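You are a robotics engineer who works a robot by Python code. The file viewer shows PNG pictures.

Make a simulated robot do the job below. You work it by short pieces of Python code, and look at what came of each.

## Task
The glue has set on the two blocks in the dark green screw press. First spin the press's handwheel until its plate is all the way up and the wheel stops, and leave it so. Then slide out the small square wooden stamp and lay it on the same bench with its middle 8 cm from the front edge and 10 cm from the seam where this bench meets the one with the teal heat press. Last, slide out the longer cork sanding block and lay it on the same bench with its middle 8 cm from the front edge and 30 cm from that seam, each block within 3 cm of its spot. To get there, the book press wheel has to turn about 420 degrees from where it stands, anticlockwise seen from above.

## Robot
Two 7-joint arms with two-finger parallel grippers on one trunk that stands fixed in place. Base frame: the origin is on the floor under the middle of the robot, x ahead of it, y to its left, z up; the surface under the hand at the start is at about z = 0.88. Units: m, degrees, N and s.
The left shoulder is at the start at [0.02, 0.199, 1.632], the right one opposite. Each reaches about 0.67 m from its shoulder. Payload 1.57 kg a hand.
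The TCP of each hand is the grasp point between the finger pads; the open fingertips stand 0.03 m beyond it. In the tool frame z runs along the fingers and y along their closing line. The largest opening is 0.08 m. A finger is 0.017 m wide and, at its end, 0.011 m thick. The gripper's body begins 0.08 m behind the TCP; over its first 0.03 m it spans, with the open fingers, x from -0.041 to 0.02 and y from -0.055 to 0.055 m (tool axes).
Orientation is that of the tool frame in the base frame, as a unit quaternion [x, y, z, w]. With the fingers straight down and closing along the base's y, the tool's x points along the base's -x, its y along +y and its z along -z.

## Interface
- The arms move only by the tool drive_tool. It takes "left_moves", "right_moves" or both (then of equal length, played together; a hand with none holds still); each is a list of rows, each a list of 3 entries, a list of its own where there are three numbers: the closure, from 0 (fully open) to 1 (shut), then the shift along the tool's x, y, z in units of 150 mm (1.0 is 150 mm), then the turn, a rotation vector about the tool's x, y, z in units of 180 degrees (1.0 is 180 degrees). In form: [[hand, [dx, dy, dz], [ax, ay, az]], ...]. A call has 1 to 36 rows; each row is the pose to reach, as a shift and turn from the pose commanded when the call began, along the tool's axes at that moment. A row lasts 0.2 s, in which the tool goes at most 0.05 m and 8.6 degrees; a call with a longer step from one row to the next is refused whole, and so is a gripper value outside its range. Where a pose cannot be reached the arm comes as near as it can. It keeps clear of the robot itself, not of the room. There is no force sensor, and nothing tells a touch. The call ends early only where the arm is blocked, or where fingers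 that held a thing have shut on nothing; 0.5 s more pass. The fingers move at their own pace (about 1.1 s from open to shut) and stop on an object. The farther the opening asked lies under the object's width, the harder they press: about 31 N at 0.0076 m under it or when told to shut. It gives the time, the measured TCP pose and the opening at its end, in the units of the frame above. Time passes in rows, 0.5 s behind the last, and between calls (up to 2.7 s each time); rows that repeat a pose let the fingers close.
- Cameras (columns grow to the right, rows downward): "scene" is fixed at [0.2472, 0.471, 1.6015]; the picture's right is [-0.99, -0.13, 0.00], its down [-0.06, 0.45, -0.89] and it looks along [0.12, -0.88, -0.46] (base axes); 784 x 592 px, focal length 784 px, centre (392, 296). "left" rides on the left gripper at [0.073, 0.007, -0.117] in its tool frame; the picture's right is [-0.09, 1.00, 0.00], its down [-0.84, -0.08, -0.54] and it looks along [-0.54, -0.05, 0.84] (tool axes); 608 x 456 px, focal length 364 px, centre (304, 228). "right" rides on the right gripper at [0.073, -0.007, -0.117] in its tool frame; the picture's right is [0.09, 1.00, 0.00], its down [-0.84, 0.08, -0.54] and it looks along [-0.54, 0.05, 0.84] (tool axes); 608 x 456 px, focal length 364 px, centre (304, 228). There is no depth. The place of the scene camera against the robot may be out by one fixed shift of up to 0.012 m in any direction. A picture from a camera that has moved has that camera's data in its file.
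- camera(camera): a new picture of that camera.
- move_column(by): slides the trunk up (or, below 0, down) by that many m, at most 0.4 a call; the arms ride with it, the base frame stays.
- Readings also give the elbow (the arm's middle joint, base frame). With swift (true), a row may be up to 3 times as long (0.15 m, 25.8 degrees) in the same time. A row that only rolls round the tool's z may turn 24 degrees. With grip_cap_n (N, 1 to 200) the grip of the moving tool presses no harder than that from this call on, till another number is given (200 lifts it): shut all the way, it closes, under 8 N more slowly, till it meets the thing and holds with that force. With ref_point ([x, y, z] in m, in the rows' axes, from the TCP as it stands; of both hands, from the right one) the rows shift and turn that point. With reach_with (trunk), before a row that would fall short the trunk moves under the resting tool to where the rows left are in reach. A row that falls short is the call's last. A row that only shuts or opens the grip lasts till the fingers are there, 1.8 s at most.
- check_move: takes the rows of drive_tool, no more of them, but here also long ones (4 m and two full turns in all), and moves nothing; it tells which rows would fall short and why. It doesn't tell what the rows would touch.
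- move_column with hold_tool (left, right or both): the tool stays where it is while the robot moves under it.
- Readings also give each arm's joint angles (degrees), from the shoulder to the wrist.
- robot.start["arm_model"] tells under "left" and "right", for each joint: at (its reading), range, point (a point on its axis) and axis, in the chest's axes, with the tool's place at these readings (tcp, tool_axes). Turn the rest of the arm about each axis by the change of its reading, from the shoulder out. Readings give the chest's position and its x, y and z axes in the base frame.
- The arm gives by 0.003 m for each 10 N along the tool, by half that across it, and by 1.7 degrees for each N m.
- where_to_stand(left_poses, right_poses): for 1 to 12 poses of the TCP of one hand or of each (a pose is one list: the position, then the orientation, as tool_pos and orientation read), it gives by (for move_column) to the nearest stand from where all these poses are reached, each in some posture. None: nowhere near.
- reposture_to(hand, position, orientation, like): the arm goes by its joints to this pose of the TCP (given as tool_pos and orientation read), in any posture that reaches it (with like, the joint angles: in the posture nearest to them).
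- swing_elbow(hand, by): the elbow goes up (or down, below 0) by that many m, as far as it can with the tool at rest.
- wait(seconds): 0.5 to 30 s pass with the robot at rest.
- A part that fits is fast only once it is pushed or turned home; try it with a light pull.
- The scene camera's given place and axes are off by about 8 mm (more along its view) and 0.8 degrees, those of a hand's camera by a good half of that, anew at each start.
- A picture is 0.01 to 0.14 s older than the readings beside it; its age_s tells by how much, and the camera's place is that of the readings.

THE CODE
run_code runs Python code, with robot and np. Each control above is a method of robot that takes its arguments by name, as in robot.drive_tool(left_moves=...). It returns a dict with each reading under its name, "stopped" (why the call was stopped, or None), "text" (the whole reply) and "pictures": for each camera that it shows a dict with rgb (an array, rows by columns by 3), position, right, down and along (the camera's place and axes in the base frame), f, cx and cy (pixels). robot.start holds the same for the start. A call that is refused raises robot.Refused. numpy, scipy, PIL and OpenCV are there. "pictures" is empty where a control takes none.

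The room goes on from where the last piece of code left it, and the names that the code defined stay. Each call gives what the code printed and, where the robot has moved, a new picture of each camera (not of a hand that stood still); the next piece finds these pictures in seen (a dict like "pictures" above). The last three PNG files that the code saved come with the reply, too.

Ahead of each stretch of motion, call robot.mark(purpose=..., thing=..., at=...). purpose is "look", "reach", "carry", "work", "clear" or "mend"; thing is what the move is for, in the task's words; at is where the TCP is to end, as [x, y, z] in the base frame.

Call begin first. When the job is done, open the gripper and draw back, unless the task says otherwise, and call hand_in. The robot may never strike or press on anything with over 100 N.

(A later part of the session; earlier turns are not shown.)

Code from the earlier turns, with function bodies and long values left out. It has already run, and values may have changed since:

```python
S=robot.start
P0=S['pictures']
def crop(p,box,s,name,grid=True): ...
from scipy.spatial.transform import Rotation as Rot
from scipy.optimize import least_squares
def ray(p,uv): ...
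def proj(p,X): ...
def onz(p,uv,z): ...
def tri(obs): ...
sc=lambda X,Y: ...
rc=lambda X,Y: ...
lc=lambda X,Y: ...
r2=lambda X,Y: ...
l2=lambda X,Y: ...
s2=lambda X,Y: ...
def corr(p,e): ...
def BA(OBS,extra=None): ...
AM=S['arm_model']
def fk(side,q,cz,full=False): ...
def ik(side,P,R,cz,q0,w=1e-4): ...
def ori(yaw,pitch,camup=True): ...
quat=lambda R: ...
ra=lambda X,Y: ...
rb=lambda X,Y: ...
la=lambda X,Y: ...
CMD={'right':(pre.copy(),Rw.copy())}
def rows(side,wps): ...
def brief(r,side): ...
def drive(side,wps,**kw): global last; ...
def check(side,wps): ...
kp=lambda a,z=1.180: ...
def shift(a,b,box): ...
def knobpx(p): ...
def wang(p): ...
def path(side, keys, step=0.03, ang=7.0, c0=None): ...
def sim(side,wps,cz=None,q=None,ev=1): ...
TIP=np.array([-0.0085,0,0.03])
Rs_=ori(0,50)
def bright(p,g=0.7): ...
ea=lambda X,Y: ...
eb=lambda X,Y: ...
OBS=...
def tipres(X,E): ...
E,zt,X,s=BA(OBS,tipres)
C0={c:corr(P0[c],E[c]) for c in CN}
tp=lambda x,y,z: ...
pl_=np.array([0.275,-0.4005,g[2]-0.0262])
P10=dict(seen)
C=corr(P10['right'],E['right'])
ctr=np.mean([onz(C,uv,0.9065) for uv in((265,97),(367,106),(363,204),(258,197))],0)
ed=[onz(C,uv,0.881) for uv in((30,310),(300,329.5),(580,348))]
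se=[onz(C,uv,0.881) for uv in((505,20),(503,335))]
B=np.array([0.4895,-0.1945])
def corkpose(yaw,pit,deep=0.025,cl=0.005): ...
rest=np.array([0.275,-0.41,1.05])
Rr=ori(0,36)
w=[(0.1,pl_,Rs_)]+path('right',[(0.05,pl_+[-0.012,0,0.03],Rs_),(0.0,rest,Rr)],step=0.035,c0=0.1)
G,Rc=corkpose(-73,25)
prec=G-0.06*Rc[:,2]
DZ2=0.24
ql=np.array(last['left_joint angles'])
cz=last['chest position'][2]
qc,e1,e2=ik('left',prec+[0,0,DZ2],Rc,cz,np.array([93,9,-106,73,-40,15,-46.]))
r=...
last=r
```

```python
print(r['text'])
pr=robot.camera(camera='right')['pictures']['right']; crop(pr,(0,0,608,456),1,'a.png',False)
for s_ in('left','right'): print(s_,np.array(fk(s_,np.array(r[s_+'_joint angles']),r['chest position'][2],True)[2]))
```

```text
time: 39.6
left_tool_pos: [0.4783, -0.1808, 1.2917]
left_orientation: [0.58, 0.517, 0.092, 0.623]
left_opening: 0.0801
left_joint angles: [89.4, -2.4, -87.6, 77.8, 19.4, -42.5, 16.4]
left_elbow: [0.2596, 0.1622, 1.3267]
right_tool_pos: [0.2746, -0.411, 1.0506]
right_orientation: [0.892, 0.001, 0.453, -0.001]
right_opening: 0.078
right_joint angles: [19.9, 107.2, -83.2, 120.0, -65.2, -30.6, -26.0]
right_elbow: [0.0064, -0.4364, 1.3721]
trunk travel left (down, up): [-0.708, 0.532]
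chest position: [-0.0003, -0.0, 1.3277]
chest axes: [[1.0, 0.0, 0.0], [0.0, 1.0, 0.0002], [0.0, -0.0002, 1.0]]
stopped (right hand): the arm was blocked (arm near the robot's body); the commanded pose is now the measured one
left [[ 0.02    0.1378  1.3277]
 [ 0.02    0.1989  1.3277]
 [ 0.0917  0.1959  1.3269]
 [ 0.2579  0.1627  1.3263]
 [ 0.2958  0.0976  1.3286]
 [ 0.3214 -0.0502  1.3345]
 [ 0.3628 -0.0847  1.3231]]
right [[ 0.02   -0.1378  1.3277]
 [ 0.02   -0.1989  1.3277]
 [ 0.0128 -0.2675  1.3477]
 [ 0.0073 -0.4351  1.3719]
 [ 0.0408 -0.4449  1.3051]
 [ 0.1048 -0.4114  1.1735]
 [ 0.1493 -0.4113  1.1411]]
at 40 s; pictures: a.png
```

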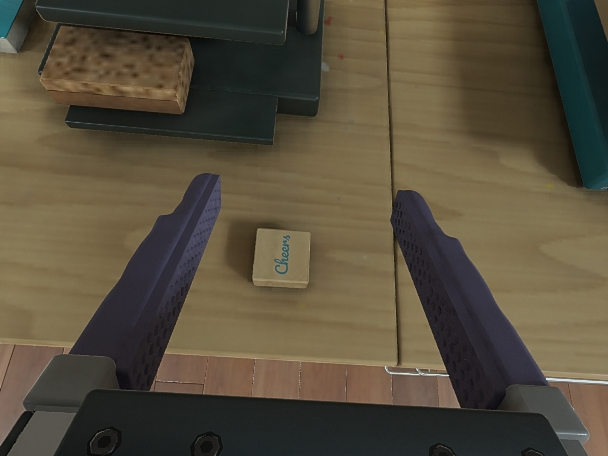

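```python
def sync(side,r): CMD[side]=(np.array(r[side+'_tool_pos']),Rot.from_quat(r[side+'_orientation']).as_matrix())
sync('right',r); sync('left',r)
rest2=np.array([0.325,-0.445,1.03]); Rr2=ori(20,32)
w=path('right',[(0,rest2,Rr2)],step=0.03)
check('right',w)
q=sim('right',w)
print('trunk down')
for c_ in np.arange(1.30,1.08,-0.035):
    q,e1,e2=ik('right',rest2,Rr2,c_,q); print(round(c_,3),q.round(0),round(e1,4),fk('right',q,c_,True)[2][3]-[0,0,c_])
check('right',w+[(0,rest2+[0,0,z],Rr2) for z in np.arange(0.03,0.245,0.03)])
```

```text
every row is in reach
[ 0.283  -0.4167  1.0472] [ 21. 106. -83. 115. -77. -28. -16.] 0.0 0.0 elb [ 0.0094 -0.4362  1.3659]
[ 0.2998 -0.428   1.0403] [  16.  101.  -76.  103. -103.  -27.    8.] 0.0 0.0 elb [ 0.0198 -0.4384  1.3508]
[ 0.3166 -0.4393  1.0334] [  13.   95.  -70.   89. -130.  -31.   31.] 0.0 0.0 elb [ 0.0291 -0.4394  1.3281]
[ 0.325 -0.445  1.03 ] [  13.   92.  -68.   81. -143.  -34.   41.] 0.0 0.0 elb [ 0.0337 -0.4387  1.3132]
trunk down
1.3 [  14.   97.  -67.   86. -142.  -33.   43.] 0.0 [ 0.0283 -0.4392  0.0093]
1.265 [  14.  104.  -65.   92. -143.  -33.   47.] 0.0 [ 0.0219 -0.4365  0.0381]
1.23 [  13.  111.  -63.   96. -143.  -34.   51.] 0.0 [ 0.0167 -0.4303  0.0658]
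1.195 [  12.  118.  -60.   98. -143.  -35.   56.] 0.0 [ 0.013  -0.421   0.0923]
1.16 [  11.  124.  -58.  100. -144.  -38.   61.] 0.0 [ 0.0105 -0.409   0.117 ]
1.125 [  11.  130.  -56.  100. -144.  -42.   67.] 0.0 [ 0.009 -0.395  0.139]
1.09 [  10.  136.  -54.   99. -144.  -46.   72.] 0.0 [ 0.0084 -0.3801  0.1579]
every row is in reach
at 40 s; pictures: scene
```

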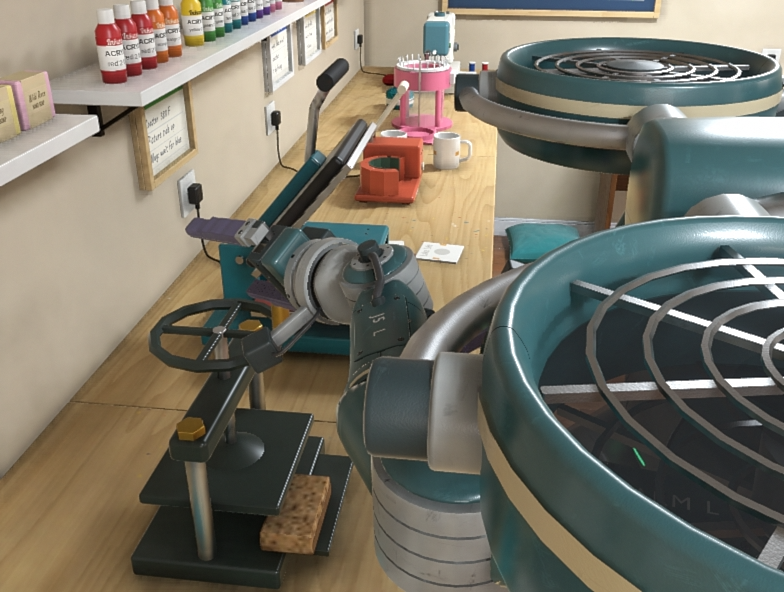

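```python
cz=last['chest position'][2]; qr=np.array(last['right_joint angles'])
rest2=np.array([0.33,-0.42,1.05]); Rr2=ori(8,36)
qp,e1,e2=ik('right',rest2+[0,0,DZ2],Rr2,cz,np.array([50,75,-40,110,30,-70,-100.])); print(qp,e1,e2)
for t in np.linspace(0,1,9):
    P,R,pts=fk('right',qr+(qp-qr)*t,cz,True); print(round(t,2),P,'wrist',pts[5],'elb',pts[3],'cam',P+R@[0.073,0,-0.117])
for rest_,R_ in(([0.33,-0.43,1.0],ori(5,20)),([0.34,-0.44,1.02],ori(0,10))):
  qp,e1,e2=ik('right',np.array(rest_)+[0,0,DZ2],R_,cz,np.array([50,75,-40,110,20,-60,-100.])); print(qp,e1,e2)
  for t in np.linspace(0,1,9):
    P,R,pts=fk('right',qr+(qp-qr)*t,cz,True); print(round(t,2),P,'wrist',pts[5],'elb',pts[3],'cam',P+R@[0.073,0,-0.117])
```

```text
[ 109.7369  109.863   -81.4958  118.9653   90.1032  -63.9006 -172.    ] 0.002878888017597948 5.832401967576859
0.0 [ 0.2746 -0.4113  1.0499] wrist [ 0.1048 -0.4114  1.1735] elb [ 0.0073 -0.4351  1.3719] cam [ 0.223  -0.4114  1.1778]
0.12 [ 0.3167 -0.454   1.1009] wrist [ 0.1333 -0.4129  1.1945] elb [-0.0017 -0.4348  1.3698] cam [ 0.2482 -0.4287  1.2178]
0.25 [ 0.3368 -0.4937  1.1471] wrist [ 0.1568 -0.4143  1.2207] elb [-0.0103 -0.4345  1.3659] cam [ 0.2655 -0.446   1.2551]
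0.38 [ 0.341  -0.5238  1.1823] wrist [ 0.1745 -0.4158  1.2509] elb [-0.0182 -0.4342  1.3601] cam [ 0.2769 -0.4621  1.2877]
0.5 [ 0.3377 -0.5389  1.2052] wrist [ 0.1857 -0.4172  1.2838] elb [-0.025  -0.4339  1.3527] cam [ 0.2845 -0.4743  1.3148]
0.62 [ 0.3342 -0.5352  1.2196] wrist [ 0.19   -0.4186  1.3181] elb [-0.0304 -0.4336  1.3439] cam [ 0.2899 -0.4788  1.3374]
0.75 [ 0.334  -0.5119  1.2335] wrist [ 0.1872 -0.42    1.3523] elb [-0.0339 -0.4333  1.334 ] cam [ 0.2934 -0.4718  1.359 ]
0.88 [ 0.3351 -0.471   1.2552] wrist [ 0.1777 -0.4215  1.3851] elb [-0.0355 -0.433   1.3232] cam [ 0.2922 -0.4511  1.3847]
1.0 [ 0.3307 -0.4172  1.2902] wrist [ 0.1619 -0.4229  1.4151] elb [-0.0349 -0.4327  1.3121] cam [ 0.2801 -0.4184  1.4185]
[  58.6596  123.5436  -78.5837  120.7756   18.2403    7.0733 -103.7096] 3.092113671265449e-06 0.004208465364638301
0.0 [ 0.2746 -0.4113  1.0499] wrist [ 0.1048 -0.4114  1.1735] elb [ 0.0073 -0.4351  1.3719] cam [ 0.223  -0.4114  1.1778]
0.12 [ 0.2833 -0.4297  1.0628] wrist [ 0.1163 -0.417   1.1894] elb [ 0.0003 -0.4333  1.3784] cam [ 0.2345 -0.4207  1.1915]
0.25 [ 0.2903 -0.4422  1.0776] wrist [ 0.1255 -0.4223  1.2063] elb [-0.0078 -0.4312  1.384 ] cam [ 0.2437 -0.4284  1.2067]
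0.38 [ 0.2967 -0.4491  1.0947] wrist [ 0.1326 -0.4272  1.2238] elb [-0.0169 -0.4288  1.3884] cam [ 0.2506 -0.434   1.2238]
0.5 [ 0.3034 -0.4508  1.1147] wrist [ 0.1373 -0.4319  1.2417] elb [-0.0269 -0.4261  1.3916] cam [ 0.2554 -0.4375  1.2433]
0.62 [ 0.3106 -0.4484  1.1384] wrist [ 0.1397 -0.4362  1.2598] elb [-0.0375 -0.4231  1.3934] cam [ 0.2578 -0.439   1.2654]
0.75 [ 0.3181 -0.4432  1.1668] wrist [ 0.1398 -0.4402  1.2776] elb [-0.0487 -0.4199  1.3937] cam [ 0.2574 -0.4391  1.2905]
0.88 [ 0.3251 -0.4365  1.2005] wrist [ 0.1377 -0.4438  1.295 ] elb [-0.0603 -0.4163  1.3925] cam [ 0.2535 -0.4383  1.3184]
1.0 [ 0.33 -0.43  1.24] wrist [ 0.1334 -0.4471  1.3117] elb [-0.0719 -0.4125  1.3898] cam [ 0.2454 -0.4374  1.3486]
[  84.4313  121.9889  -95.0927  122.379    13.1679   -0.5172 -105.8687] 4.2456047128708394e-06 0.008804736082608023
0.0 [ 0.2746 -0.4113  1.0499] wrist [ 0.1048 -0.4114  1.1735] elb [ 0.0073 -0.4351  1.3719] cam [ 0.223  -0.4114  1.1778]
0.12 [ 0.289  -0.4296  1.0696] wrist [ 0.1173 -0.416   1.1898] elb [-0.0029 -0.4335  1.376 ] cam [ 0.2353 -0.4199  1.1963]
0.25 [ 0.3003 -0.4429  1.0904] wrist [ 0.1269 -0.4203  1.2067] elb [-0.0144 -0.4317  1.378 ] cam [ 0.2446 -0.4272  1.2156]
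0.38 [ 0.3096 -0.4513  1.1123] wrist [ 0.1337 -0.4243  1.2238] elb [-0.0268 -0.4296  1.3775] cam [ 0.251  -0.433   1.2358]
0.5 [ 0.3179 -0.4549  1.1358] wrist [ 0.1378 -0.428   1.2405] elb [-0.0396 -0.4273  1.3745] cam [ 0.2546 -0.437   1.257 ]
0.62 [ 0.3254 -0.4546  1.1615] wrist [ 0.1395 -0.4315  1.2564] elb [-0.0522 -0.4247  1.3687] cam [ 0.2553 -0.4394  1.2792]
0.75 [ 0.3322 -0.4511  1.1903] wrist [ 0.1391 -0.4346  1.2712] elb [-0.0643 -0.4219  1.3602] cam [ 0.2529 -0.4403  1.3027]
0.88 [ 0.3374 -0.4458  1.2231] wrist [ 0.1368 -0.4374  1.2846] elb [-0.0751 -0.4189  1.3491] cam [ 0.2472 -0.4403  1.3272]
1.0 [ 0.34 -0.44  1.26] wrist [ 0.1332 -0.4399  1.2964] elb [-0.0843 -0.4156  1.3356] cam [ 0.2375 -0.44    1.3522]
at 40 s; pictures: none, as the robot has not moved
```

```python
def ike(side,P,R,cz,q0,dz):
    rg=np.array(AM[side]['range'])
    def f(q):
        p,r,pts=fk(side,q,cz,True)
        return np.r_[(p-P)*10,Rot.from_matrix(R.T@r).as_rotvec(),5*(pts[3][2]-cz-dz)]
    s=least_squares(f,np.clip(q0,rg[:,0]+1,rg[:,1]-1),bounds=(rg[:,0],rg[:,1])); return s.x,s.cost
rest2=np.array([0.34,-0.42,1.03]); Rr2=ori(0,25)
qp,c_=ike('right',rest2+[0,0,DZ2],Rr2,cz,np.array([10,80,-10,120,10,-60,-120.]),-0.09); print(qp,c_)
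for t in np.linspace(0,1,9):
    P,R,pts=fk('right',qr+(qp-qr)*t,cz,True); print(round(t,2),P,'wrist',pts[5],'elb',pts[3],'cam',P+R@[0.073,0,-0.117])
```

```text
[ -37.8629   58.1894   67.7422  126.1388   73.9333  -59.5582 -172.    ] 0.00012334443457758524
0.0 [ 0.2746 -0.4113  1.0499] wrist [ 0.1048 -0.4114  1.1735] elb [ 0.0073 -0.4351  1.3719] cam [ 0.223  -0.4114  1.1778]
0.12 [ 0.3419 -0.39    1.0835] wrist [ 0.1551 -0.3847  1.1794] elb [ 0.0261 -0.4382  1.3524] cam [ 0.2713 -0.3838  1.2018]
0.25 [ 0.3881 -0.3748  1.117 ] wrist [ 0.1934 -0.3585  1.1941] elb [ 0.0381 -0.4388  1.3315] cam [ 0.3068 -0.3626  1.2277]
0.38 [ 0.4152 -0.3693  1.1464] wrist [ 0.2195 -0.3402  1.2169] elb [ 0.0429 -0.4378  1.3103] cam [ 0.3311 -0.3522  1.2544]
0.5 [ 0.4257 -0.3728  1.1704] wrist [ 0.2332 -0.3346  1.2453] elb [ 0.0403 -0.4357  1.2901] cam [ 0.3445 -0.3541  1.2804]
0.62 [ 0.4221 -0.3821  1.1909] wrist [ 0.234  -0.3432  1.2759] elb [ 0.0305 -0.4327  1.2719] cam [ 0.3463 -0.3664  1.3051]
0.75 [ 0.4061 -0.3947  1.2119] wrist [ 0.2208 -0.3638  1.3057] elb [ 0.0139 -0.4287  1.2565] cam [ 0.3347 -0.3851  1.3294]
0.88 [ 0.3786 -0.4081  1.2374] wrist [ 0.1926 -0.3908  1.3332] elb [-0.009 -0.423  1.245] cam [ 0.3078 -0.4047  1.3557]
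1.0 [ 0.3401 -0.4196  1.27  ] wrist [ 0.1498 -0.4168  1.3589] elb [-0.0369 -0.4149  1.2383] cam [ 0.265  -0.4187  1.3857]
at 40 s; pictures: none, as the robot has not moved
```

```python
rest2=np.array([0.385,-0.37,1.005]); Rr2=ori(-8,20)
qp,c_=ike('right',rest2+[0,0,DZ2],Rr2,cz,np.array([40,75,-45,125,20,-55,-110.]),-0.07); print(qp,c_)
for t in np.linspace(0,1,9):
    P,R,pts=fk('right',qr+(qp-qr)*t,cz,True); print(round(t,2),P,'wrist',pts[5],'elb',pts[3],'cam',P+R@[0.073,0,-0.117])
```

```text
[ -35.8306   68.0543   43.7222  135.7581   34.1594  -52.4639 -131.4217] 3.50552103183954e-27
0.0 [ 0.2746 -0.4113  1.0499] wrist [ 0.1048 -0.4114  1.1735] elb [ 0.0073 -0.4351  1.3719] cam [ 0.223  -0.4114  1.1778]
0.12 [ 0.3282 -0.381   1.076 ] wrist [ 0.1444 -0.3849  1.1775] elb [ 0.0237 -0.4378  1.3566] cam [ 0.2611 -0.3812  1.1965]
0.25 [ 0.3678 -0.3548  1.1039] wrist [ 0.175  -0.3581  1.187 ] elb [ 0.0351 -0.4387  1.3399] cam [ 0.2893 -0.3548  1.2173]
0.38 [ 0.395  -0.3366  1.1319] wrist [ 0.197  -0.3354  1.2021] elb [ 0.0412 -0.4385  1.3226] cam [ 0.3091 -0.3357  1.2399]
0.5 [ 0.4111 -0.3281  1.1586] wrist [ 0.211  -0.3202  1.2219] elb [ 0.0418 -0.4375  1.3057] cam [ 0.3216 -0.3255  1.2635]
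0.62 [ 0.4175 -0.3292  1.183 ] wrist [ 0.2173 -0.314   1.2448] elb [ 0.037 -0.436  1.29 ] cam [ 0.3273 -0.3246  1.2872]
0.75 [ 0.4149 -0.3382  1.2051] wrist [ 0.216  -0.3171  1.2691] elb [ 0.027  -0.4339  1.2763] cam [ 0.3259 -0.3316  1.3103]
0.88 [ 0.4039 -0.3527  1.2254] wrist [ 0.2068 -0.3275  1.2933] elb [ 0.0121 -0.4312  1.2653] cam [ 0.3172 -0.344   1.3323]
1.0 [ 0.385 -0.37   1.245] wrist [ 0.1896 -0.3424  1.3167] elb [-0.0072 -0.4275  1.2577] cam [ 0.3009 -0.3582  1.3536]
at 40 s; pictures: none, as the robot has not moved
```

```python
print('teal',onz(C0['right'],(115,95),0.92),onz(C0['right'],(100,93),0.97),tri([(C0['right'],np.array([99,266.])),(C0['scene'],np.array([350,146.]))]))
rest2=np.array([0.42,-0.49,1.03]); Rr2=ori(-20,25)
qp,c_=ike('right',rest2+[0,0,DZ2],Rr2,cz,np.array([40,65,-40,95,20,-45,-110.]),-0.055); print(qp,c_)
for t in np.linspace(0,1,9):
    P,R,pts=fk('right',qr+(qp-qr)*t,cz,True); print(round(t,2),P,'wrist',pts[5],'elb',pts[3],'cam',P+R@[0.073,0,-0.117])
```

```text
teal [ 0.3978 -0.672   0.92  ] [ 0.3834 -0.6689  0.97  ] (array([ 0.4279, -0.5237,  1.3057]), [array([-2.1945,  9.6837]), array([4.0776, 3.8706])])
[  -7.1789   74.3475   28.5459  106.4725   47.8561  -56.7716 -147.5962] 6.942252438930868e-20
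0.0 [ 0.2746 -0.4113  1.0499] wrist [ 0.1048 -0.4114  1.1735] elb [ 0.0073 -0.4351  1.3719] cam [ 0.223  -0.4114  1.1778]
0.12 [ 0.336  -0.417   1.0869] wrist [ 0.1494 -0.4018  1.1819] elb [ 0.0203 -0.4374  1.3594] cam [ 0.2654 -0.4033  1.2046]
0.25 [ 0.3831 -0.4246  1.1265] wrist [ 0.1882 -0.3909  1.197 ] elb [ 0.0309 -0.4385  1.3468] cam [ 0.3004 -0.3976  1.2335]
0.38 [ 0.4153 -0.4356  1.1639] wrist [ 0.2198 -0.3816  1.2182] elb [ 0.0389 -0.4387  1.3341] cam [ 0.3281 -0.3967  1.2633]
0.5 [ 0.4341 -0.4494  1.1956] wrist [ 0.2433 -0.3766  1.2443] elb [ 0.0441 -0.4382  1.3215] cam [ 0.3484 -0.4017  1.2925]
0.62 [ 0.4417 -0.4639  1.2201] wrist [ 0.2578 -0.3779  1.2736] elb [ 0.0465 -0.4373  1.3091] cam [ 0.3611 -0.4127  1.3196]
0.75 [ 0.4407 -0.4764  1.2384] wrist [ 0.2626 -0.3865  1.304 ] elb [ 0.046  -0.4361  1.2968] cam [ 0.3659 -0.4282  1.3437]
0.88 [ 0.4331 -0.4852  1.2536] wrist [ 0.2572 -0.4026  1.333 ] elb [ 0.0426 -0.4346  1.2847] cam [ 0.3623 -0.4462  1.3653]
1.0 [ 0.42 -0.49  1.27] wrist [ 0.2412 -0.4248  1.3587] elb [ 0.0363 -0.4326  1.2727] cam [ 0.3493 -0.4643  1.3856]
at 40 s; pictures: none, as the robot has not moved
```

```python
pl=corr(robot.camera(camera='left')['pictures']['left'],E['left']); ps=corr(robot.camera(camera='scene')['pictures']['scene'],E['scene'])
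print('grip',tri([(pl,np.array([260,310.])),(ps,np.array([333,74.]))]))
print('lid top',tri([(pl,np.array([204,302.])),(ps,np.array([362,122.]))]))
print('lid low',tri([(C0['right'],np.array([99,266.])),(ps,np.array([251,262.]))]))
print('knob',onz(pl,(137,200),1.197))
```

```text
grip (array([ 0.5157, -0.8197,  1.347 ]), [array([-0.6115,  0.5625]), array([-0.9319, -0.2754])])
lid top (array([ 0.4893, -0.9555,  1.2329]), [array([ 0.4088, -0.3043]), array([0.5941, 0.3064])])
lid low (array([ 0.6355, -0.6811,  1.0592]), [array([-0.3713,  1.5067]), array([1.1275, 1.0044])])
knob [ 0.479  -0.3067  1.197 ]
at 40 s; pictures: none, as the robot has not moved
```

```python
robot.mark(purpose='mend',thing='right arm, too near the body',at=(rest2+[0,0,DZ2]).tolist())
r=robot.reposture_to(hand='right',position=(rest2+[0,0,DZ2]).tolist(),orientation=quat(Rr2),like=qp.tolist()); brief(r,'right'); print(r['right_elbow']); last=r
if r['stopped'] is None and np.linalg.norm(np.array(r['right_tool_pos'])-rest2-[0,0,DZ2])<0.01:
    robot.mark(purpose='reach',thing='longer cork sanding block',at=G.tolist())
    r=robot.reposture_to(hand='left',position=(prec+[0,0,DZ2]).tolist(),orientation=quat(Rc),like=qc.tolist()); brief(r,'left'); last=r
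    if r['stopped'] is None and np.linalg.norm(np.array(r['left_tool_pos'])-prec-[0,0,DZ2])<0.006:
        r=robot.move_column(by=-DZ2); print(r['text']); last=r
```

```text
t 42.7 stopped stopped (right hand): the arm was blocked (arm near the robot's body); the commanded pose is now the measured one right [0.4321, -0.4868, 1.254] [0.816, -0.152, 0.539, 0.144] open 0.078 [15.7, 96.2, -19.6, 108.1, 31.2, -43.4, -110.6] chest 1.3281
[0.0409, -0.4389, 1.3512]
at 43 s; pictures: scene, right
```

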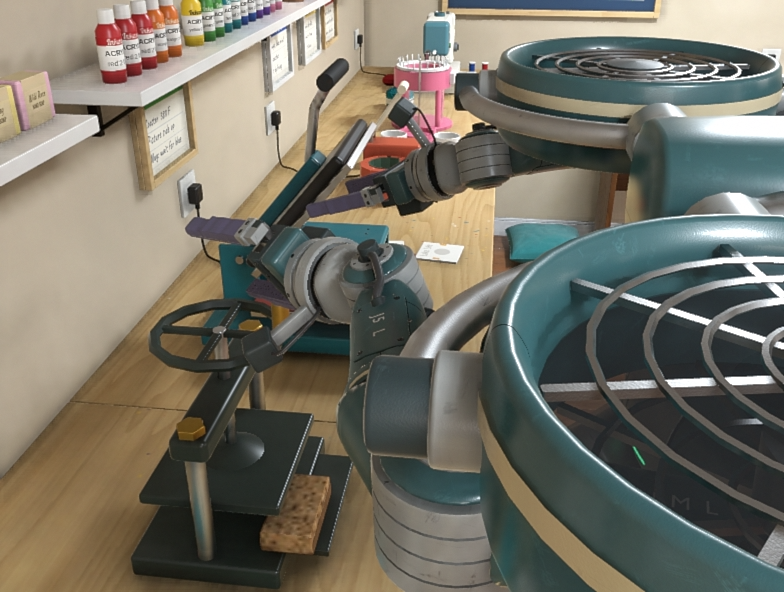

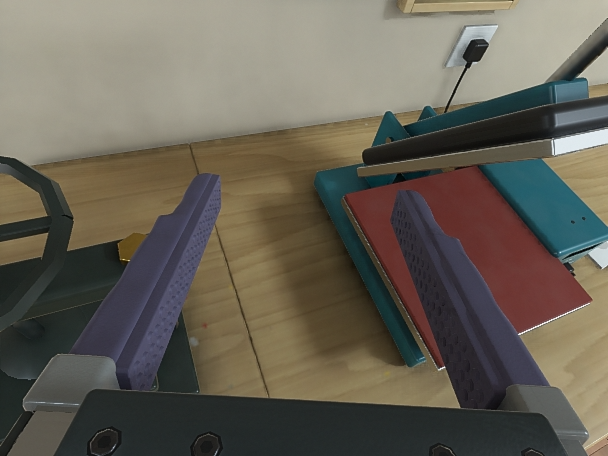

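```python
robot.mark(purpose='mend',thing='right arm, too near the body',at=list(last['right_tool_pos']))
r=robot.swing_elbow(hand='right',by=-0.09); print(r['text']); last=r
```

```text
time: 45.6
left_tool_pos: [0.4784, -0.1808, 1.2921]
left_orientation: [0.58, 0.517, 0.092, 0.622]
left_opening: 0.0801
left_joint angles: [89.2, -2.4, -87.2, 77.8, 19.5, -42.6, 15.9]
left_elbow: [0.2583, 0.1624, 1.3243]
right_tool_pos: [0.4321, -0.4866, 1.2542]
right_orientation: [0.816, -0.152, 0.539, 0.144]
right_opening: 0.078
right_joint angles: [52.6, 92.4, -52.6, 108.1, 32.5, -46.0, -116.8]
right_elbow: [0.0395, -0.4417, 1.3319]
right hand out of reach, approached as far as the arm can: row 1
trunk travel left (down, up): [-0.702, 0.538]
chest position: [-0.0008, 0.0009, 1.3264]
chest axes: [[1.0, 0.0, 0.0], [0.0, 1.0, 0.0], [0.0, 0.0, 1.0]]
at 46 s; pictures: scene
```

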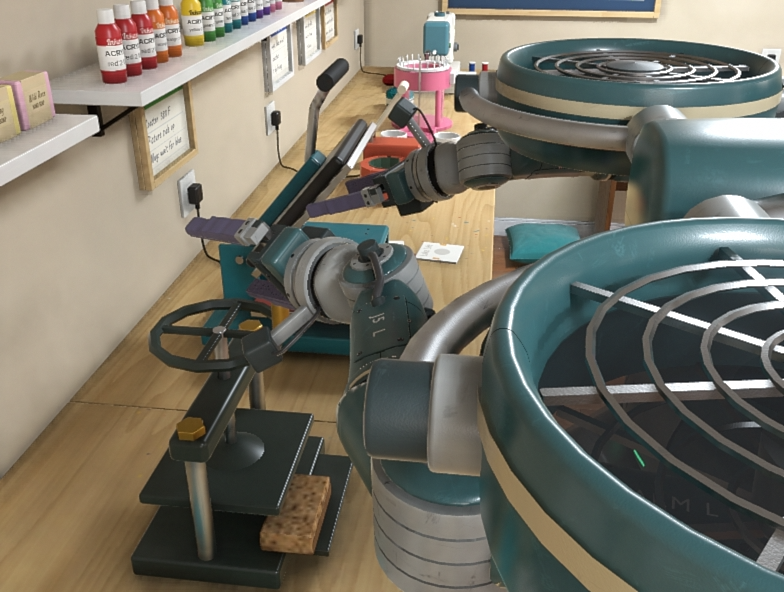

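```python
DZ2=0.238
robot.mark(purpose='reach',thing='longer cork sanding block',at=G.tolist())
r=robot.reposture_to(hand='left',position=(prec+[0,0,DZ2]).tolist(),orientation=quat(Rc),like=qc.tolist()); brief(r,'left'); last=r
if r['stopped'] is None and np.linalg.norm(np.array(r['left_tool_pos'])-prec-[0,0,DZ2])<0.006 and r['left_elbow'][2]-DZ2>1.0:
    r=robot.move_column(by=-DZ2); last=r
print(r['text'])
```

```text
t 47.5 stopped None left [0.4387, -0.146, 1.1957] [0.678, -0.503, 0.432, 0.318] open 0.0801 [93.3, 9.7, -105.3, 73.4, -44.6, 15.7, -41.6] chest 1.3259
time: 51.1
left_tool_pos: [0.4384, -0.1467, 0.9579]
left_orientation: [0.679, -0.502, 0.431, 0.318]
left_opening: 0.0801
left_joint angles: [93.8, 9.4, -106.5, 73.3, -41.4, 14.9, -43.9]
left_elbow: [0.2591, 0.2152, 1.0987]
right_tool_pos: [0.4326, -0.4861, 1.0158]
right_orientation: [0.816, -0.152, 0.539, 0.144]
right_opening: 0.078
right_joint angles: [53.3, 92.3, -53.3, 108.0, 32.4, -45.9, -116.8]
right_elbow: [0.0363, -0.4391, 1.0947]
trunk travel left (down, up): [-0.464, 0.776]
chest position: [0.0015, -0.0002, 1.0901]
chest axes: [[1.0, 0.0, 0.0], [0.0, 1.0, 0.0], [0.0, 0.0, 1.0]]
at 51 s; pictures: scene, right, left
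```

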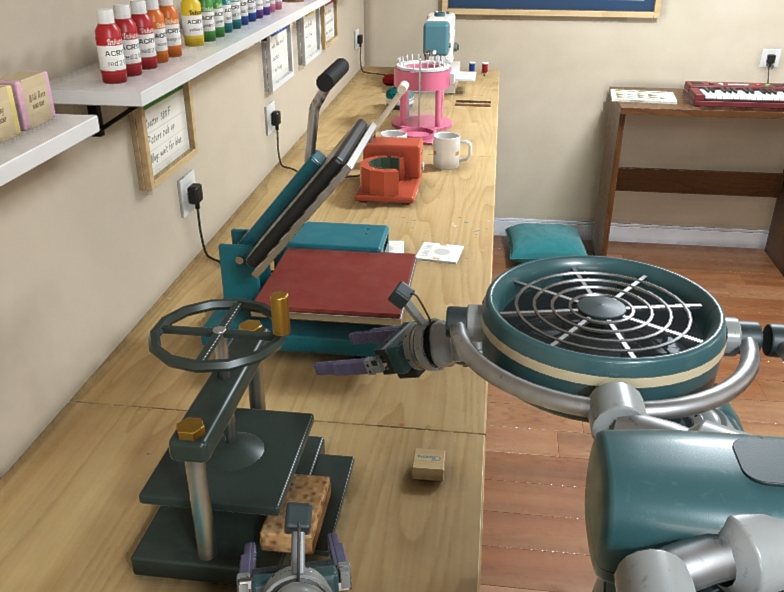

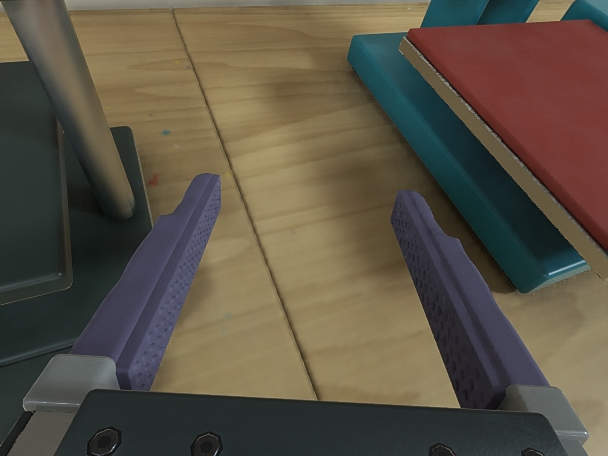

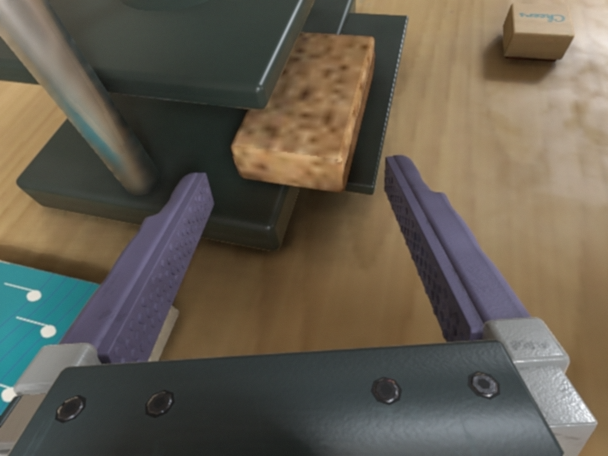

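```python
P12=dict(seen); CMD['left']=(prec.copy(),Rc.copy()); sync('right',last)
crop(bright(P12['left']),(170,0,440,270),4,'a.png')
C=corr(P12['left'],E['left']); print({k:proj(C,X[k]+([0,0,0.0175] if k.startswith('plate') else 0)).round(1).tolist() for k in ('baseF+','plateF+','shelf+','shelf-','ckB+','ckF+','ckF-','c1','c2','c3','c4')})
Rm=Rot.from_quat(last['left_orientation']).as_matrix()
print([proj(C,np.array(last['left_tool_pos'])+Rm@[x,y,0.03]).round(1).tolist() for y in(-0.04,0.04) for x in(0.0085,-0.0085)])
```

```text
{'baseF+': [269.8, 224.1], 'plateF+': [259.3, 84.9], 'shelf+': [374.0, 183.0], 'shelf-': [407.6, 14.7], 'ckB+': [230.1, 141.1], 'ckF+': [342.7, 153.4], 'ckF-': [375.3, 36.0], 'c1': [305.7, 92.7], 'c2': [345.1, 64.8], 'c3': [366.2, 44.0], 'c4': [313.7, 137.7]}
[[209.4, 165.6], [217.7, 198.4], [385.6, 149.7], [384.6, 184.1]]
at 51 s; pictures: a.png
```

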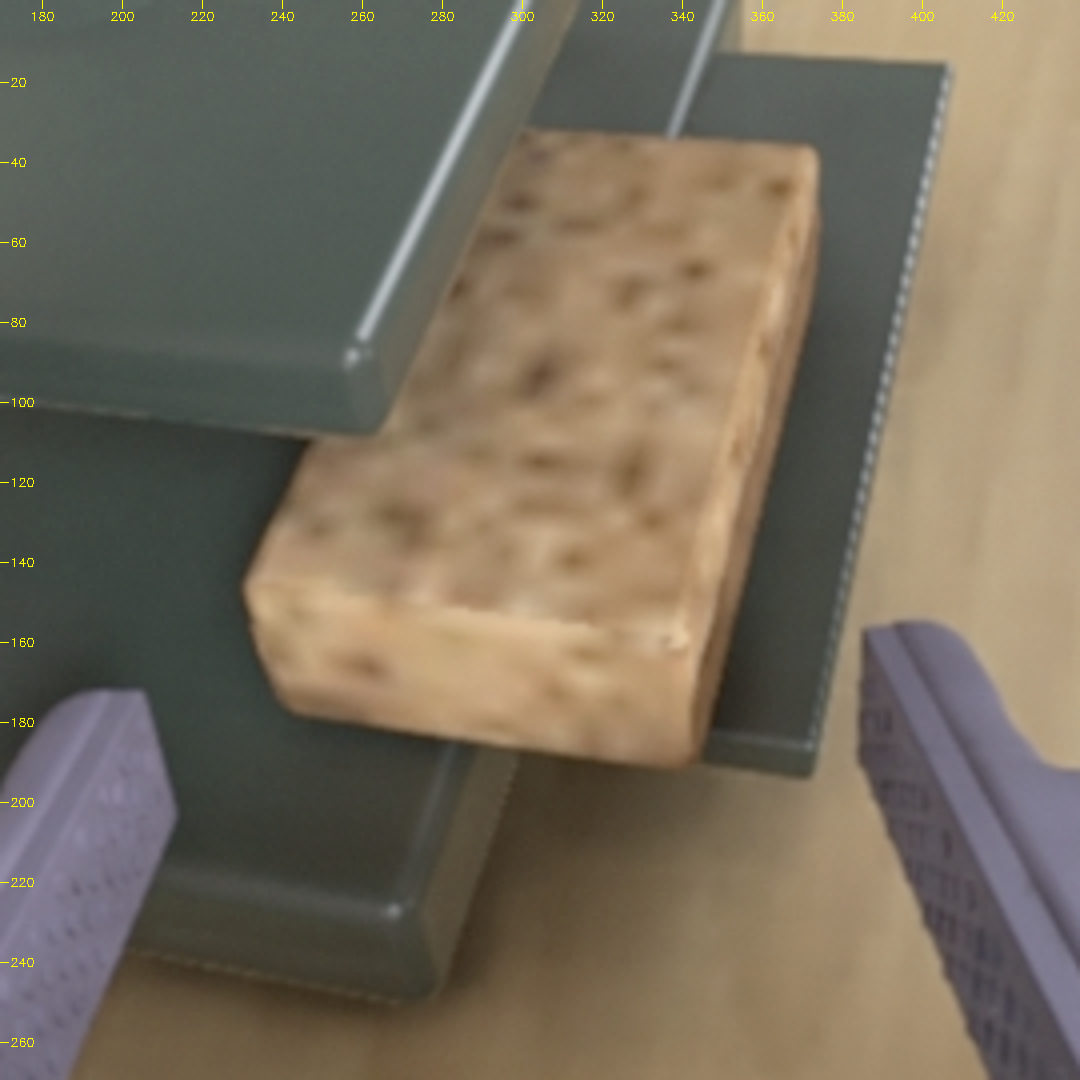

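```python
fa=lambda X,Y:np.array([170+X/4,Y/4])
for k,uv in {'baseF+':fa(396,910),'shelf+':fa(813,746),'shelf-':fa(950,66),'c1':fa(540,374),'c2':fa(695,270),'c3':fa(780,187),'c4':fa(573,558)}.items(): OBS.append((k,'left',P12['left'],uv))
def tipres(X,E):
    r=[]
    for i,side,px in((1,'right',[(217.8,175),(218.8,208),(399.7,189.5),(391.7,219.5)]),(2,'left',[(206,172.5),(214.2,203),(385.3,157.5),(384.5,190)])):
        Rm=Rot.from_quat(S[side+'_orientation']).as_matrix(); C=corr(P0[side],E[i])
        for (y,x),uv in zip([(y,x) for y in(-0.04,0.04) for x in(0.008,-0.008)],px):
            r+=list((proj(C,np.array(S[side+'_tool_pos'])+Rm@[x,y,0.03])-uv)/1.0)
    return r
E,zt,X,s=BA(OBS,tipres); print(E,zt); print({k:X[k] for k in('baseF+','shelf+','c1','c4')})
C=corr(P12['left'],E['left'])
print('rear face',[onz(C,fa(*uv),0.936) for uv in((245,580),(308,442))])
print('front face bottom',[onz(C,fa(*uv),0.909) for uv in((703,748),(819,240))])
print('end bottom',[onz(C,fa(*uv),0.908) for uv in((295,714),(675,769))],'far end',onz(C,fa(700,138),0.937))
for nm,y in(('rear',-0.04),('front',0.04)): print(nm,[G+Rc@[x,y,0.03] for x in(0.0085,-0.0085)],G+Rc@[0.01,y,0.0])
check('left',[(0,G+[0,0,0.002],Rc),(0,G+[-0.025,0.005,0.002],Rc),(0,G+[-0.08,0.02,0.005],ori(-80,25)),(0,np.array([0.312,-0.15,0.908]),ori(-90,25))])
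```

```text
{'scene': array([ 0.002 ,  0.0056, -0.0079,  0.0107, -0.0028,  0.0019]), 'right': array([-0.001 , -0.0051, -0.0037, -0.001 , -0.0029, -0.0025]), 'left': array([ 0.0038,  0.0033, -0.0032, -0.0027, -0.0027,  0.0005])} 0.8787433410019077
{'baseF+': array([ 0.4657, -0.1671,  0.905 ]), 'shelf+': array([ 0.4138, -0.2058,  0.9062]), 'c1': array([ 0.4616, -0.242 ,  0.9367]), 'c4': array([ 0.448 , -0.2069,  0.9366])}
rear face [array([ 0.491 , -0.1958,  0.936 ]), array([ 0.4917, -0.2234,  0.936 ])]
front face bottom [array([ 0.4287, -0.2003,  0.909 ]), array([ 0.4313, -0.3201,  0.909 ])]
end bottom [array([ 0.4904, -0.1956,  0.908 ]), array([ 0.4321, -0.1966,  0.908 ])] far end [ 0.4504 -0.3032  0.937 ]
rear [array([ 0.5016, -0.2169,  0.9279]), array([ 0.4995, -0.2101,  0.9125])] [ 0.4938 -0.1916  0.9419]
front [array([ 0.4251, -0.2403,  0.9279]), array([ 0.423 , -0.2335,  0.9125])] [ 0.4173 -0.2149  0.9419]
every row is in reach
at 51 s; pictures: scene
```

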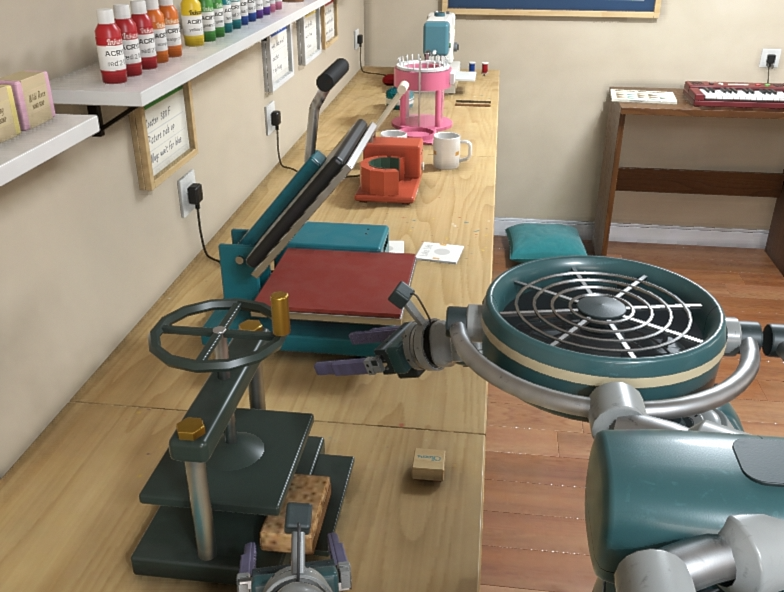

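```python
B=np.array([0.491,-0.195])
for yaw in(-78,-76,-73):
    G,Rg=corkpose(yaw,25,deep=0.027,cl=0.005)
    w=path('left',[(0,G,Rg)],step=0.016)
    t=robot.check_move(left_moves=rows('left',w))['text']; print(yaw,G,t); q=sim('left',w[-1:])
    if t.startswith('every row') and q[3]>30: break
for nm,y in(('rear',-0.04),('front',0.04)): print(nm,[G+Rg@[x,y,0.03] for x in(0.0085,-0.0085)])
robot.mark(purpose='reach',thing='longer cork sanding block',at=G.tolist())
r=drive('left',w)
```

```text
-78 [ 0.456  -0.1986  0.9329] every row is in reach
[ 0.456  -0.1986  0.9329] [ 82. -11. -94.  35. -36.  34. -66.] 0.0 0.0 elb [0.2473 0.1284 1.0545]
rear [array([ 0.5015, -0.2204,  0.9279]), array([ 0.5   , -0.2133,  0.9125])]
front [array([ 0.4233, -0.237 ,  0.9279]), array([ 0.4218, -0.23  ,  0.9125])]
t 52.6 stopped None left [0.4559, -0.1978, 0.9328] [0.656, -0.53, 0.418, 0.337] open 0.0801 [80.9, -11.1, -91.6, 34.9, -39.7, 34.9, -64.7] chest 1.0901
  err mm [-0.1  0.8 -0.1] deg [ 0.04 -0.05  0.16]
at 53 s; pictures: scene, left
```

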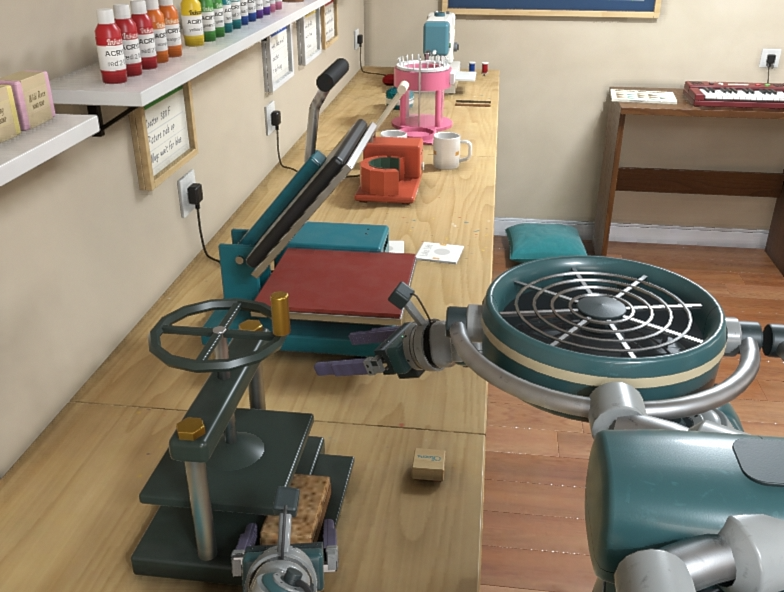

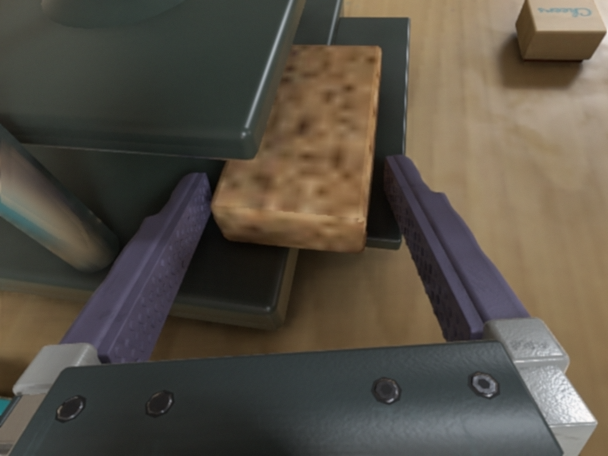

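```python
Rg2=ori(-80,25); G2=G+[-0.010,-0.001,0]
robot.mark(purpose='work',thing='longer cork sanding block',at=G2.tolist())
w=[(0,G+[-0.005,-0.0005,0],ori(-79,25)),(0.05,G2,Rg2),(1,G2,Rg2)]
r=drive('left',w,grip_cap_n=25)
```

```text
t 54.1 stopped None left [0.4457, -0.2008, 0.9342] [0.647, -0.542, 0.412, 0.344] open 0.0632 [81.0, -9.4, -91.9, 39.0, -40.1, 34.6, -64.2] chest 1.0901
  err mm [-0.3 -1.2  1.3] deg [ 0.11 -0.07  0.15]
at 54 s; pictures: scene, left
```

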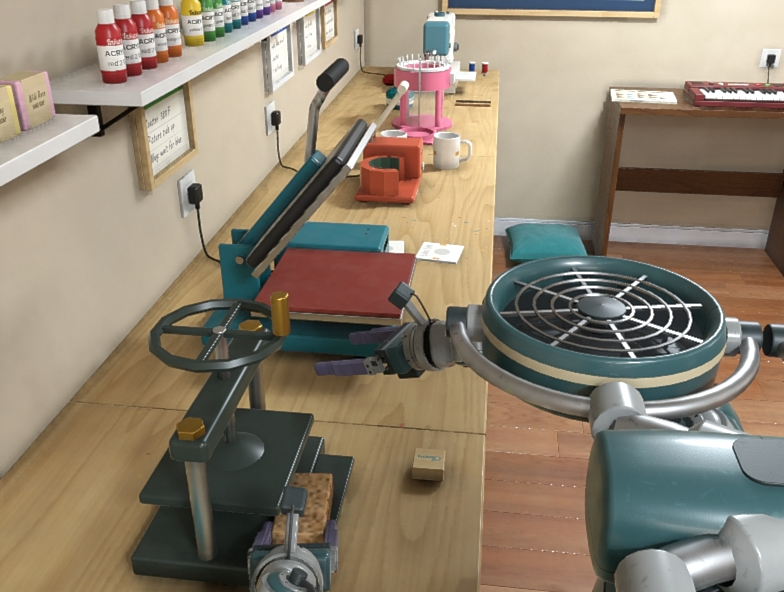

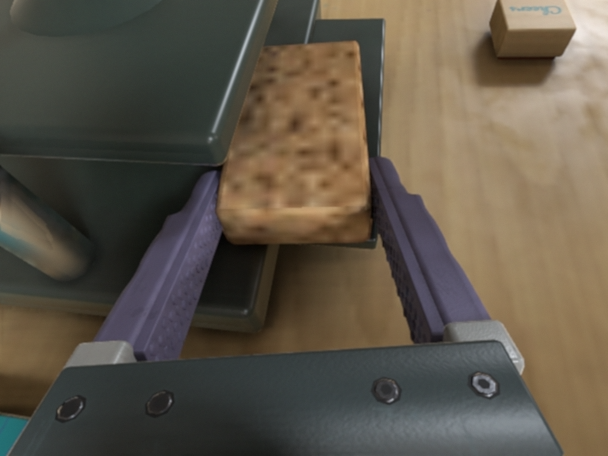

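```python
P13=dict(seen); C=corr(P13['left'],E['left'])
a_,b_,c_=[onz(C,uv,0.9365) for uv in((218,210),(371,207),(359,40.5))]
print(a_,b_,c_,np.linalg.norm(a_-b_),np.linalg.norm(c_-b_))
ck=(a_+c_)/2; yawb=np.degrees(np.arctan2(*(c_-b_)[1::-1])); print(ck,yawb)
off=Rg2.T@(ck-np.array(last['left_tool_pos']))
crop(bright(P13['left']),(170,0,440,270),4,'a.png')
out=G2+[-0.033,0.002,0.003]
robot.mark(purpose='work',thing='longer cork sanding block',at=out.tolist())
r=drive('left',[(1,G2+d,Rg2) for d in([-0.004,0,0.001],[-0.013,0.001,0.002],[-0.024,0.002,0.003],[-0.033,0.002,0.003])])
```

```text
[ 0.4754 -0.1985  0.9365] [ 0.4163 -0.2045  0.9365] [ 0.4274 -0.3126  0.9365] 0.059429493167944686 0.10857076138222364
[ 0.4514 -0.2555  0.9365] -84.14130026122805
t 55.3 stopped None left [0.4125, -0.1973, 0.9352] [0.647, -0.542, 0.412, 0.344] open 0.0629 [85.7, -0.6, -100.4, 62.5, -43.2, 20.9, -51.1] chest 1.0901
  err mm [-0.5  0.3 -0.7] deg [ 0.11 -0.07  0.15]
at 55 s; pictures: scene, left, a.png
```

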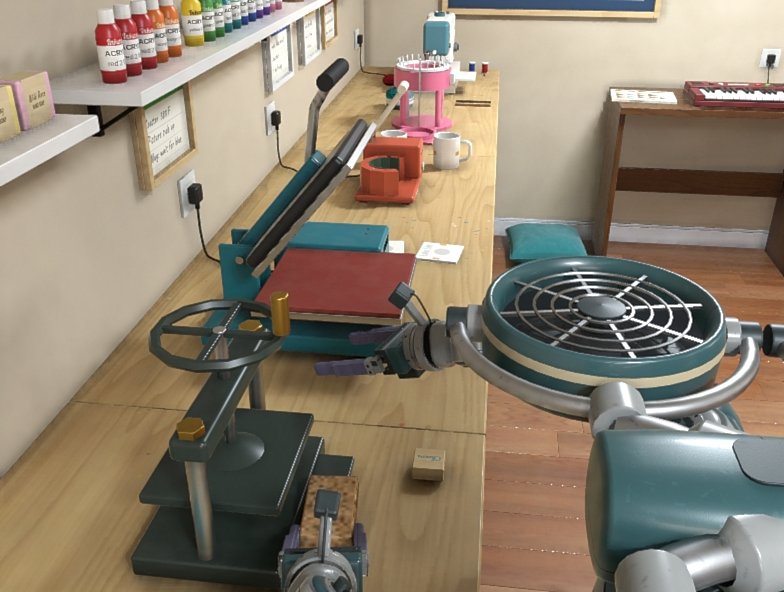

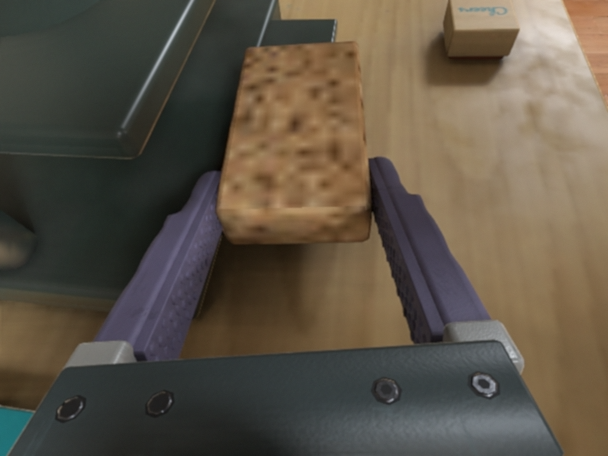

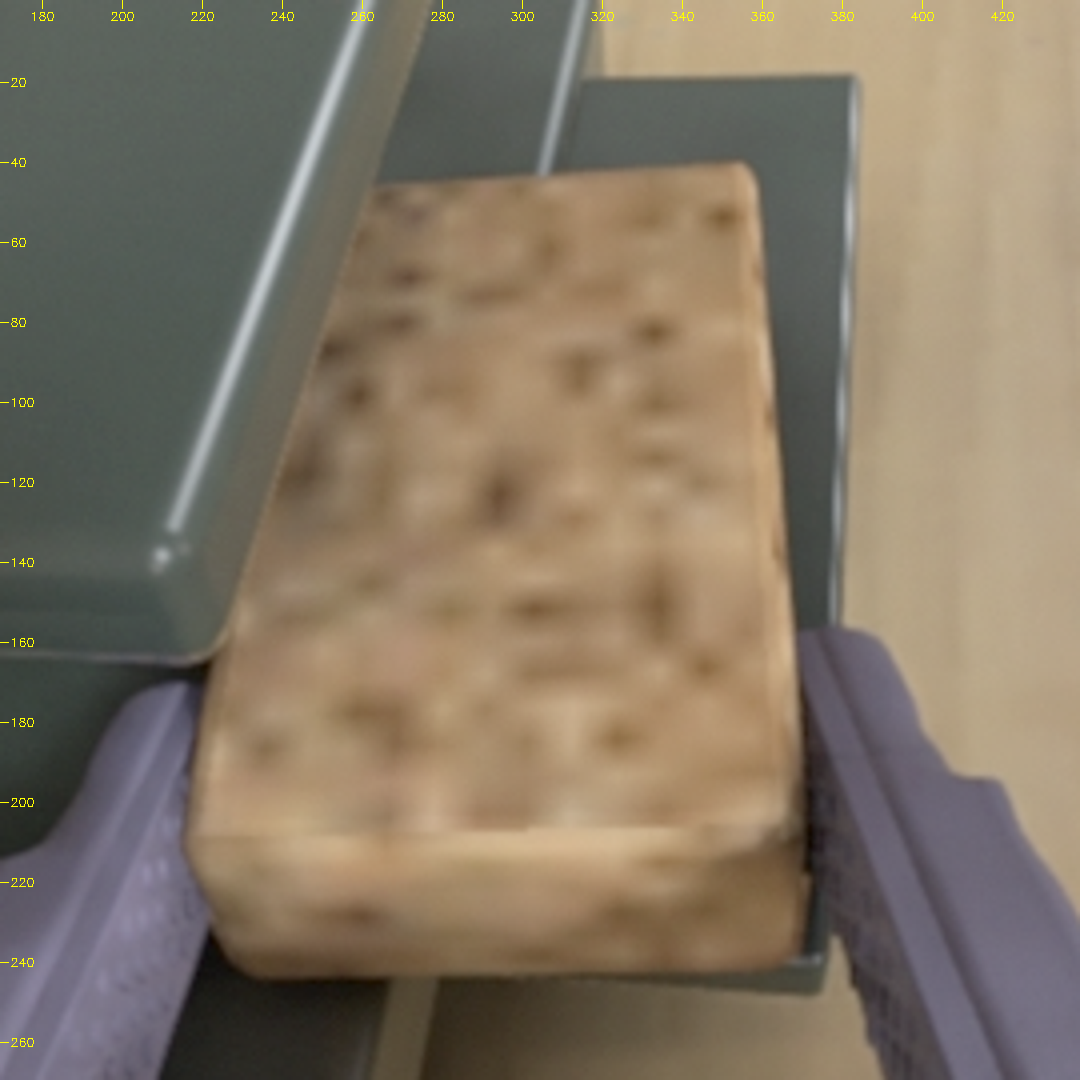

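```python
Rp=ori(-86,25)
pc=np.r_[np.array([0.313,-0.1995])-(Rp@off)[:2],G2[2]-0.0258]
w=path('left',[(1,np.array([0.362,-0.182,0.936]),ori(-83,25)),(1,pc+[0.003,-0.002,0.012],Rp)],step=0.02)+[(1,pc+[0,0,0.004],Rp),(1,pc,Rp)]
t=robot.check_move(left_moves=rows('left',w))['text']; print(pc,t); q=sim('left',w,ev=3)
if t.startswith('every row'):
    robot.mark(purpose='carry',thing='longer cork sanding block',at=pc.tolist())
    r=drive('left',w)
```

```text
[ 0.3131 -0.1445  0.9071] every row is in reach
[ 0.4032 -0.1958  0.9359] [  86.    1. -102.   67.  -43.   19.  -50.] 0.0 0.0 elb [0.2589 0.1781 1.07  ]
[ 0.3511 -0.1763  0.9349] [  93.    9. -110.   88.  -44.    8.  -44.] 0.0 0.0 elb [0.2602 0.2119 1.0944]
[ 0.3161 -0.1465  0.9191] [  94.   16. -114.  101.  -46.    2.  -46.] 0.0 0.0 elb [0.2566 0.2423 1.0959]
[ 0.3131 -0.1445  0.9071] [  92.   16. -115.  101.  -47.    1.  -47.] 0.0 0.0 elb [0.2565 0.2434 1.0874]
t 57.5 stopped None left [0.3129, -0.1431, 0.9058] [0.616, -0.576, 0.393, 0.366] open 0.0629 [91.9, 16.5, -114.8, 101.3, -48.5, 1.3, -45.1] chest 1.0901
  err mm [-0.2  1.4 -1.3] deg [ 0.03 -0.1  -0.09]
at 58 s; pictures: scene, left
```

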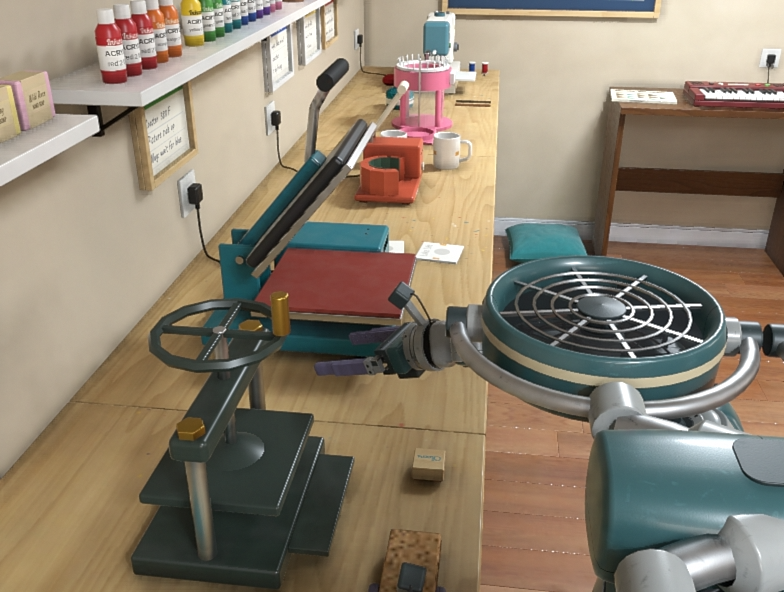

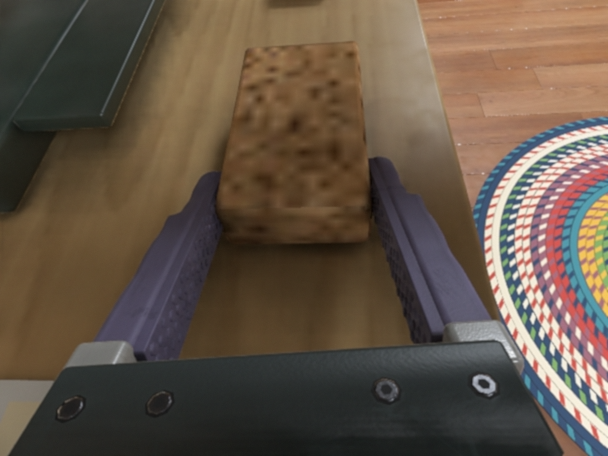

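```python
bk=pc-0.03*Rp[:,2]+[0,0,0.0]
robot.mark(purpose='clear',thing='longer cork sanding block',at=(pc+[0,0,0.14]).tolist())
r=drive('left',[(0,pc,Rp)])
if r['stopped'] is None and r['left_opening']>0.076:
    r=robot.move_column(by=0.14); last=r; print(r['text'])
```

```text
t 58.5 stopped None left [0.3129, -0.1436, 0.9058] [0.616, -0.576, 0.393, 0.366] open 0.08 [91.9, 16.3, -114.8, 101.2, -48.4, 1.2, -45.1] chest 1.0901
  err mm [-0.2  0.9 -1.3] deg [ 0.03 -0.1  -0.09]
time: 60.8
left_tool_pos: [0.3116, -0.1437, 1.0456]
left_orientation: [0.617, -0.576, 0.392, 0.366]
left_opening: 0.08
left_joint angles: [92.0, 16.3, -115.0, 101.3, -45.2, 1.1, -48.2]
left_elbow: [0.2566, 0.2433, 1.2278]
right_tool_pos: [0.4332, -0.4867, 1.1546]
right_orientation: [0.816, -0.152, 0.539, 0.144]
right_opening: 0.078
right_joint angles: [53.9, 92.3, -54.1, 108.1, 32.2, -45.9, -116.7]
right_elbow: [0.0397, -0.4387, 1.2327]
trunk travel left (down, up): [-0.604, 0.636]
chest position: [0.0002, 0.0006, 1.2299]
chest axes: [[1.0, 0.0, 0.0], [0.0, 1.0, 0.0], [0.0, 0.0, 1.0]]
at 61 s; pictures: scene, right, left
```

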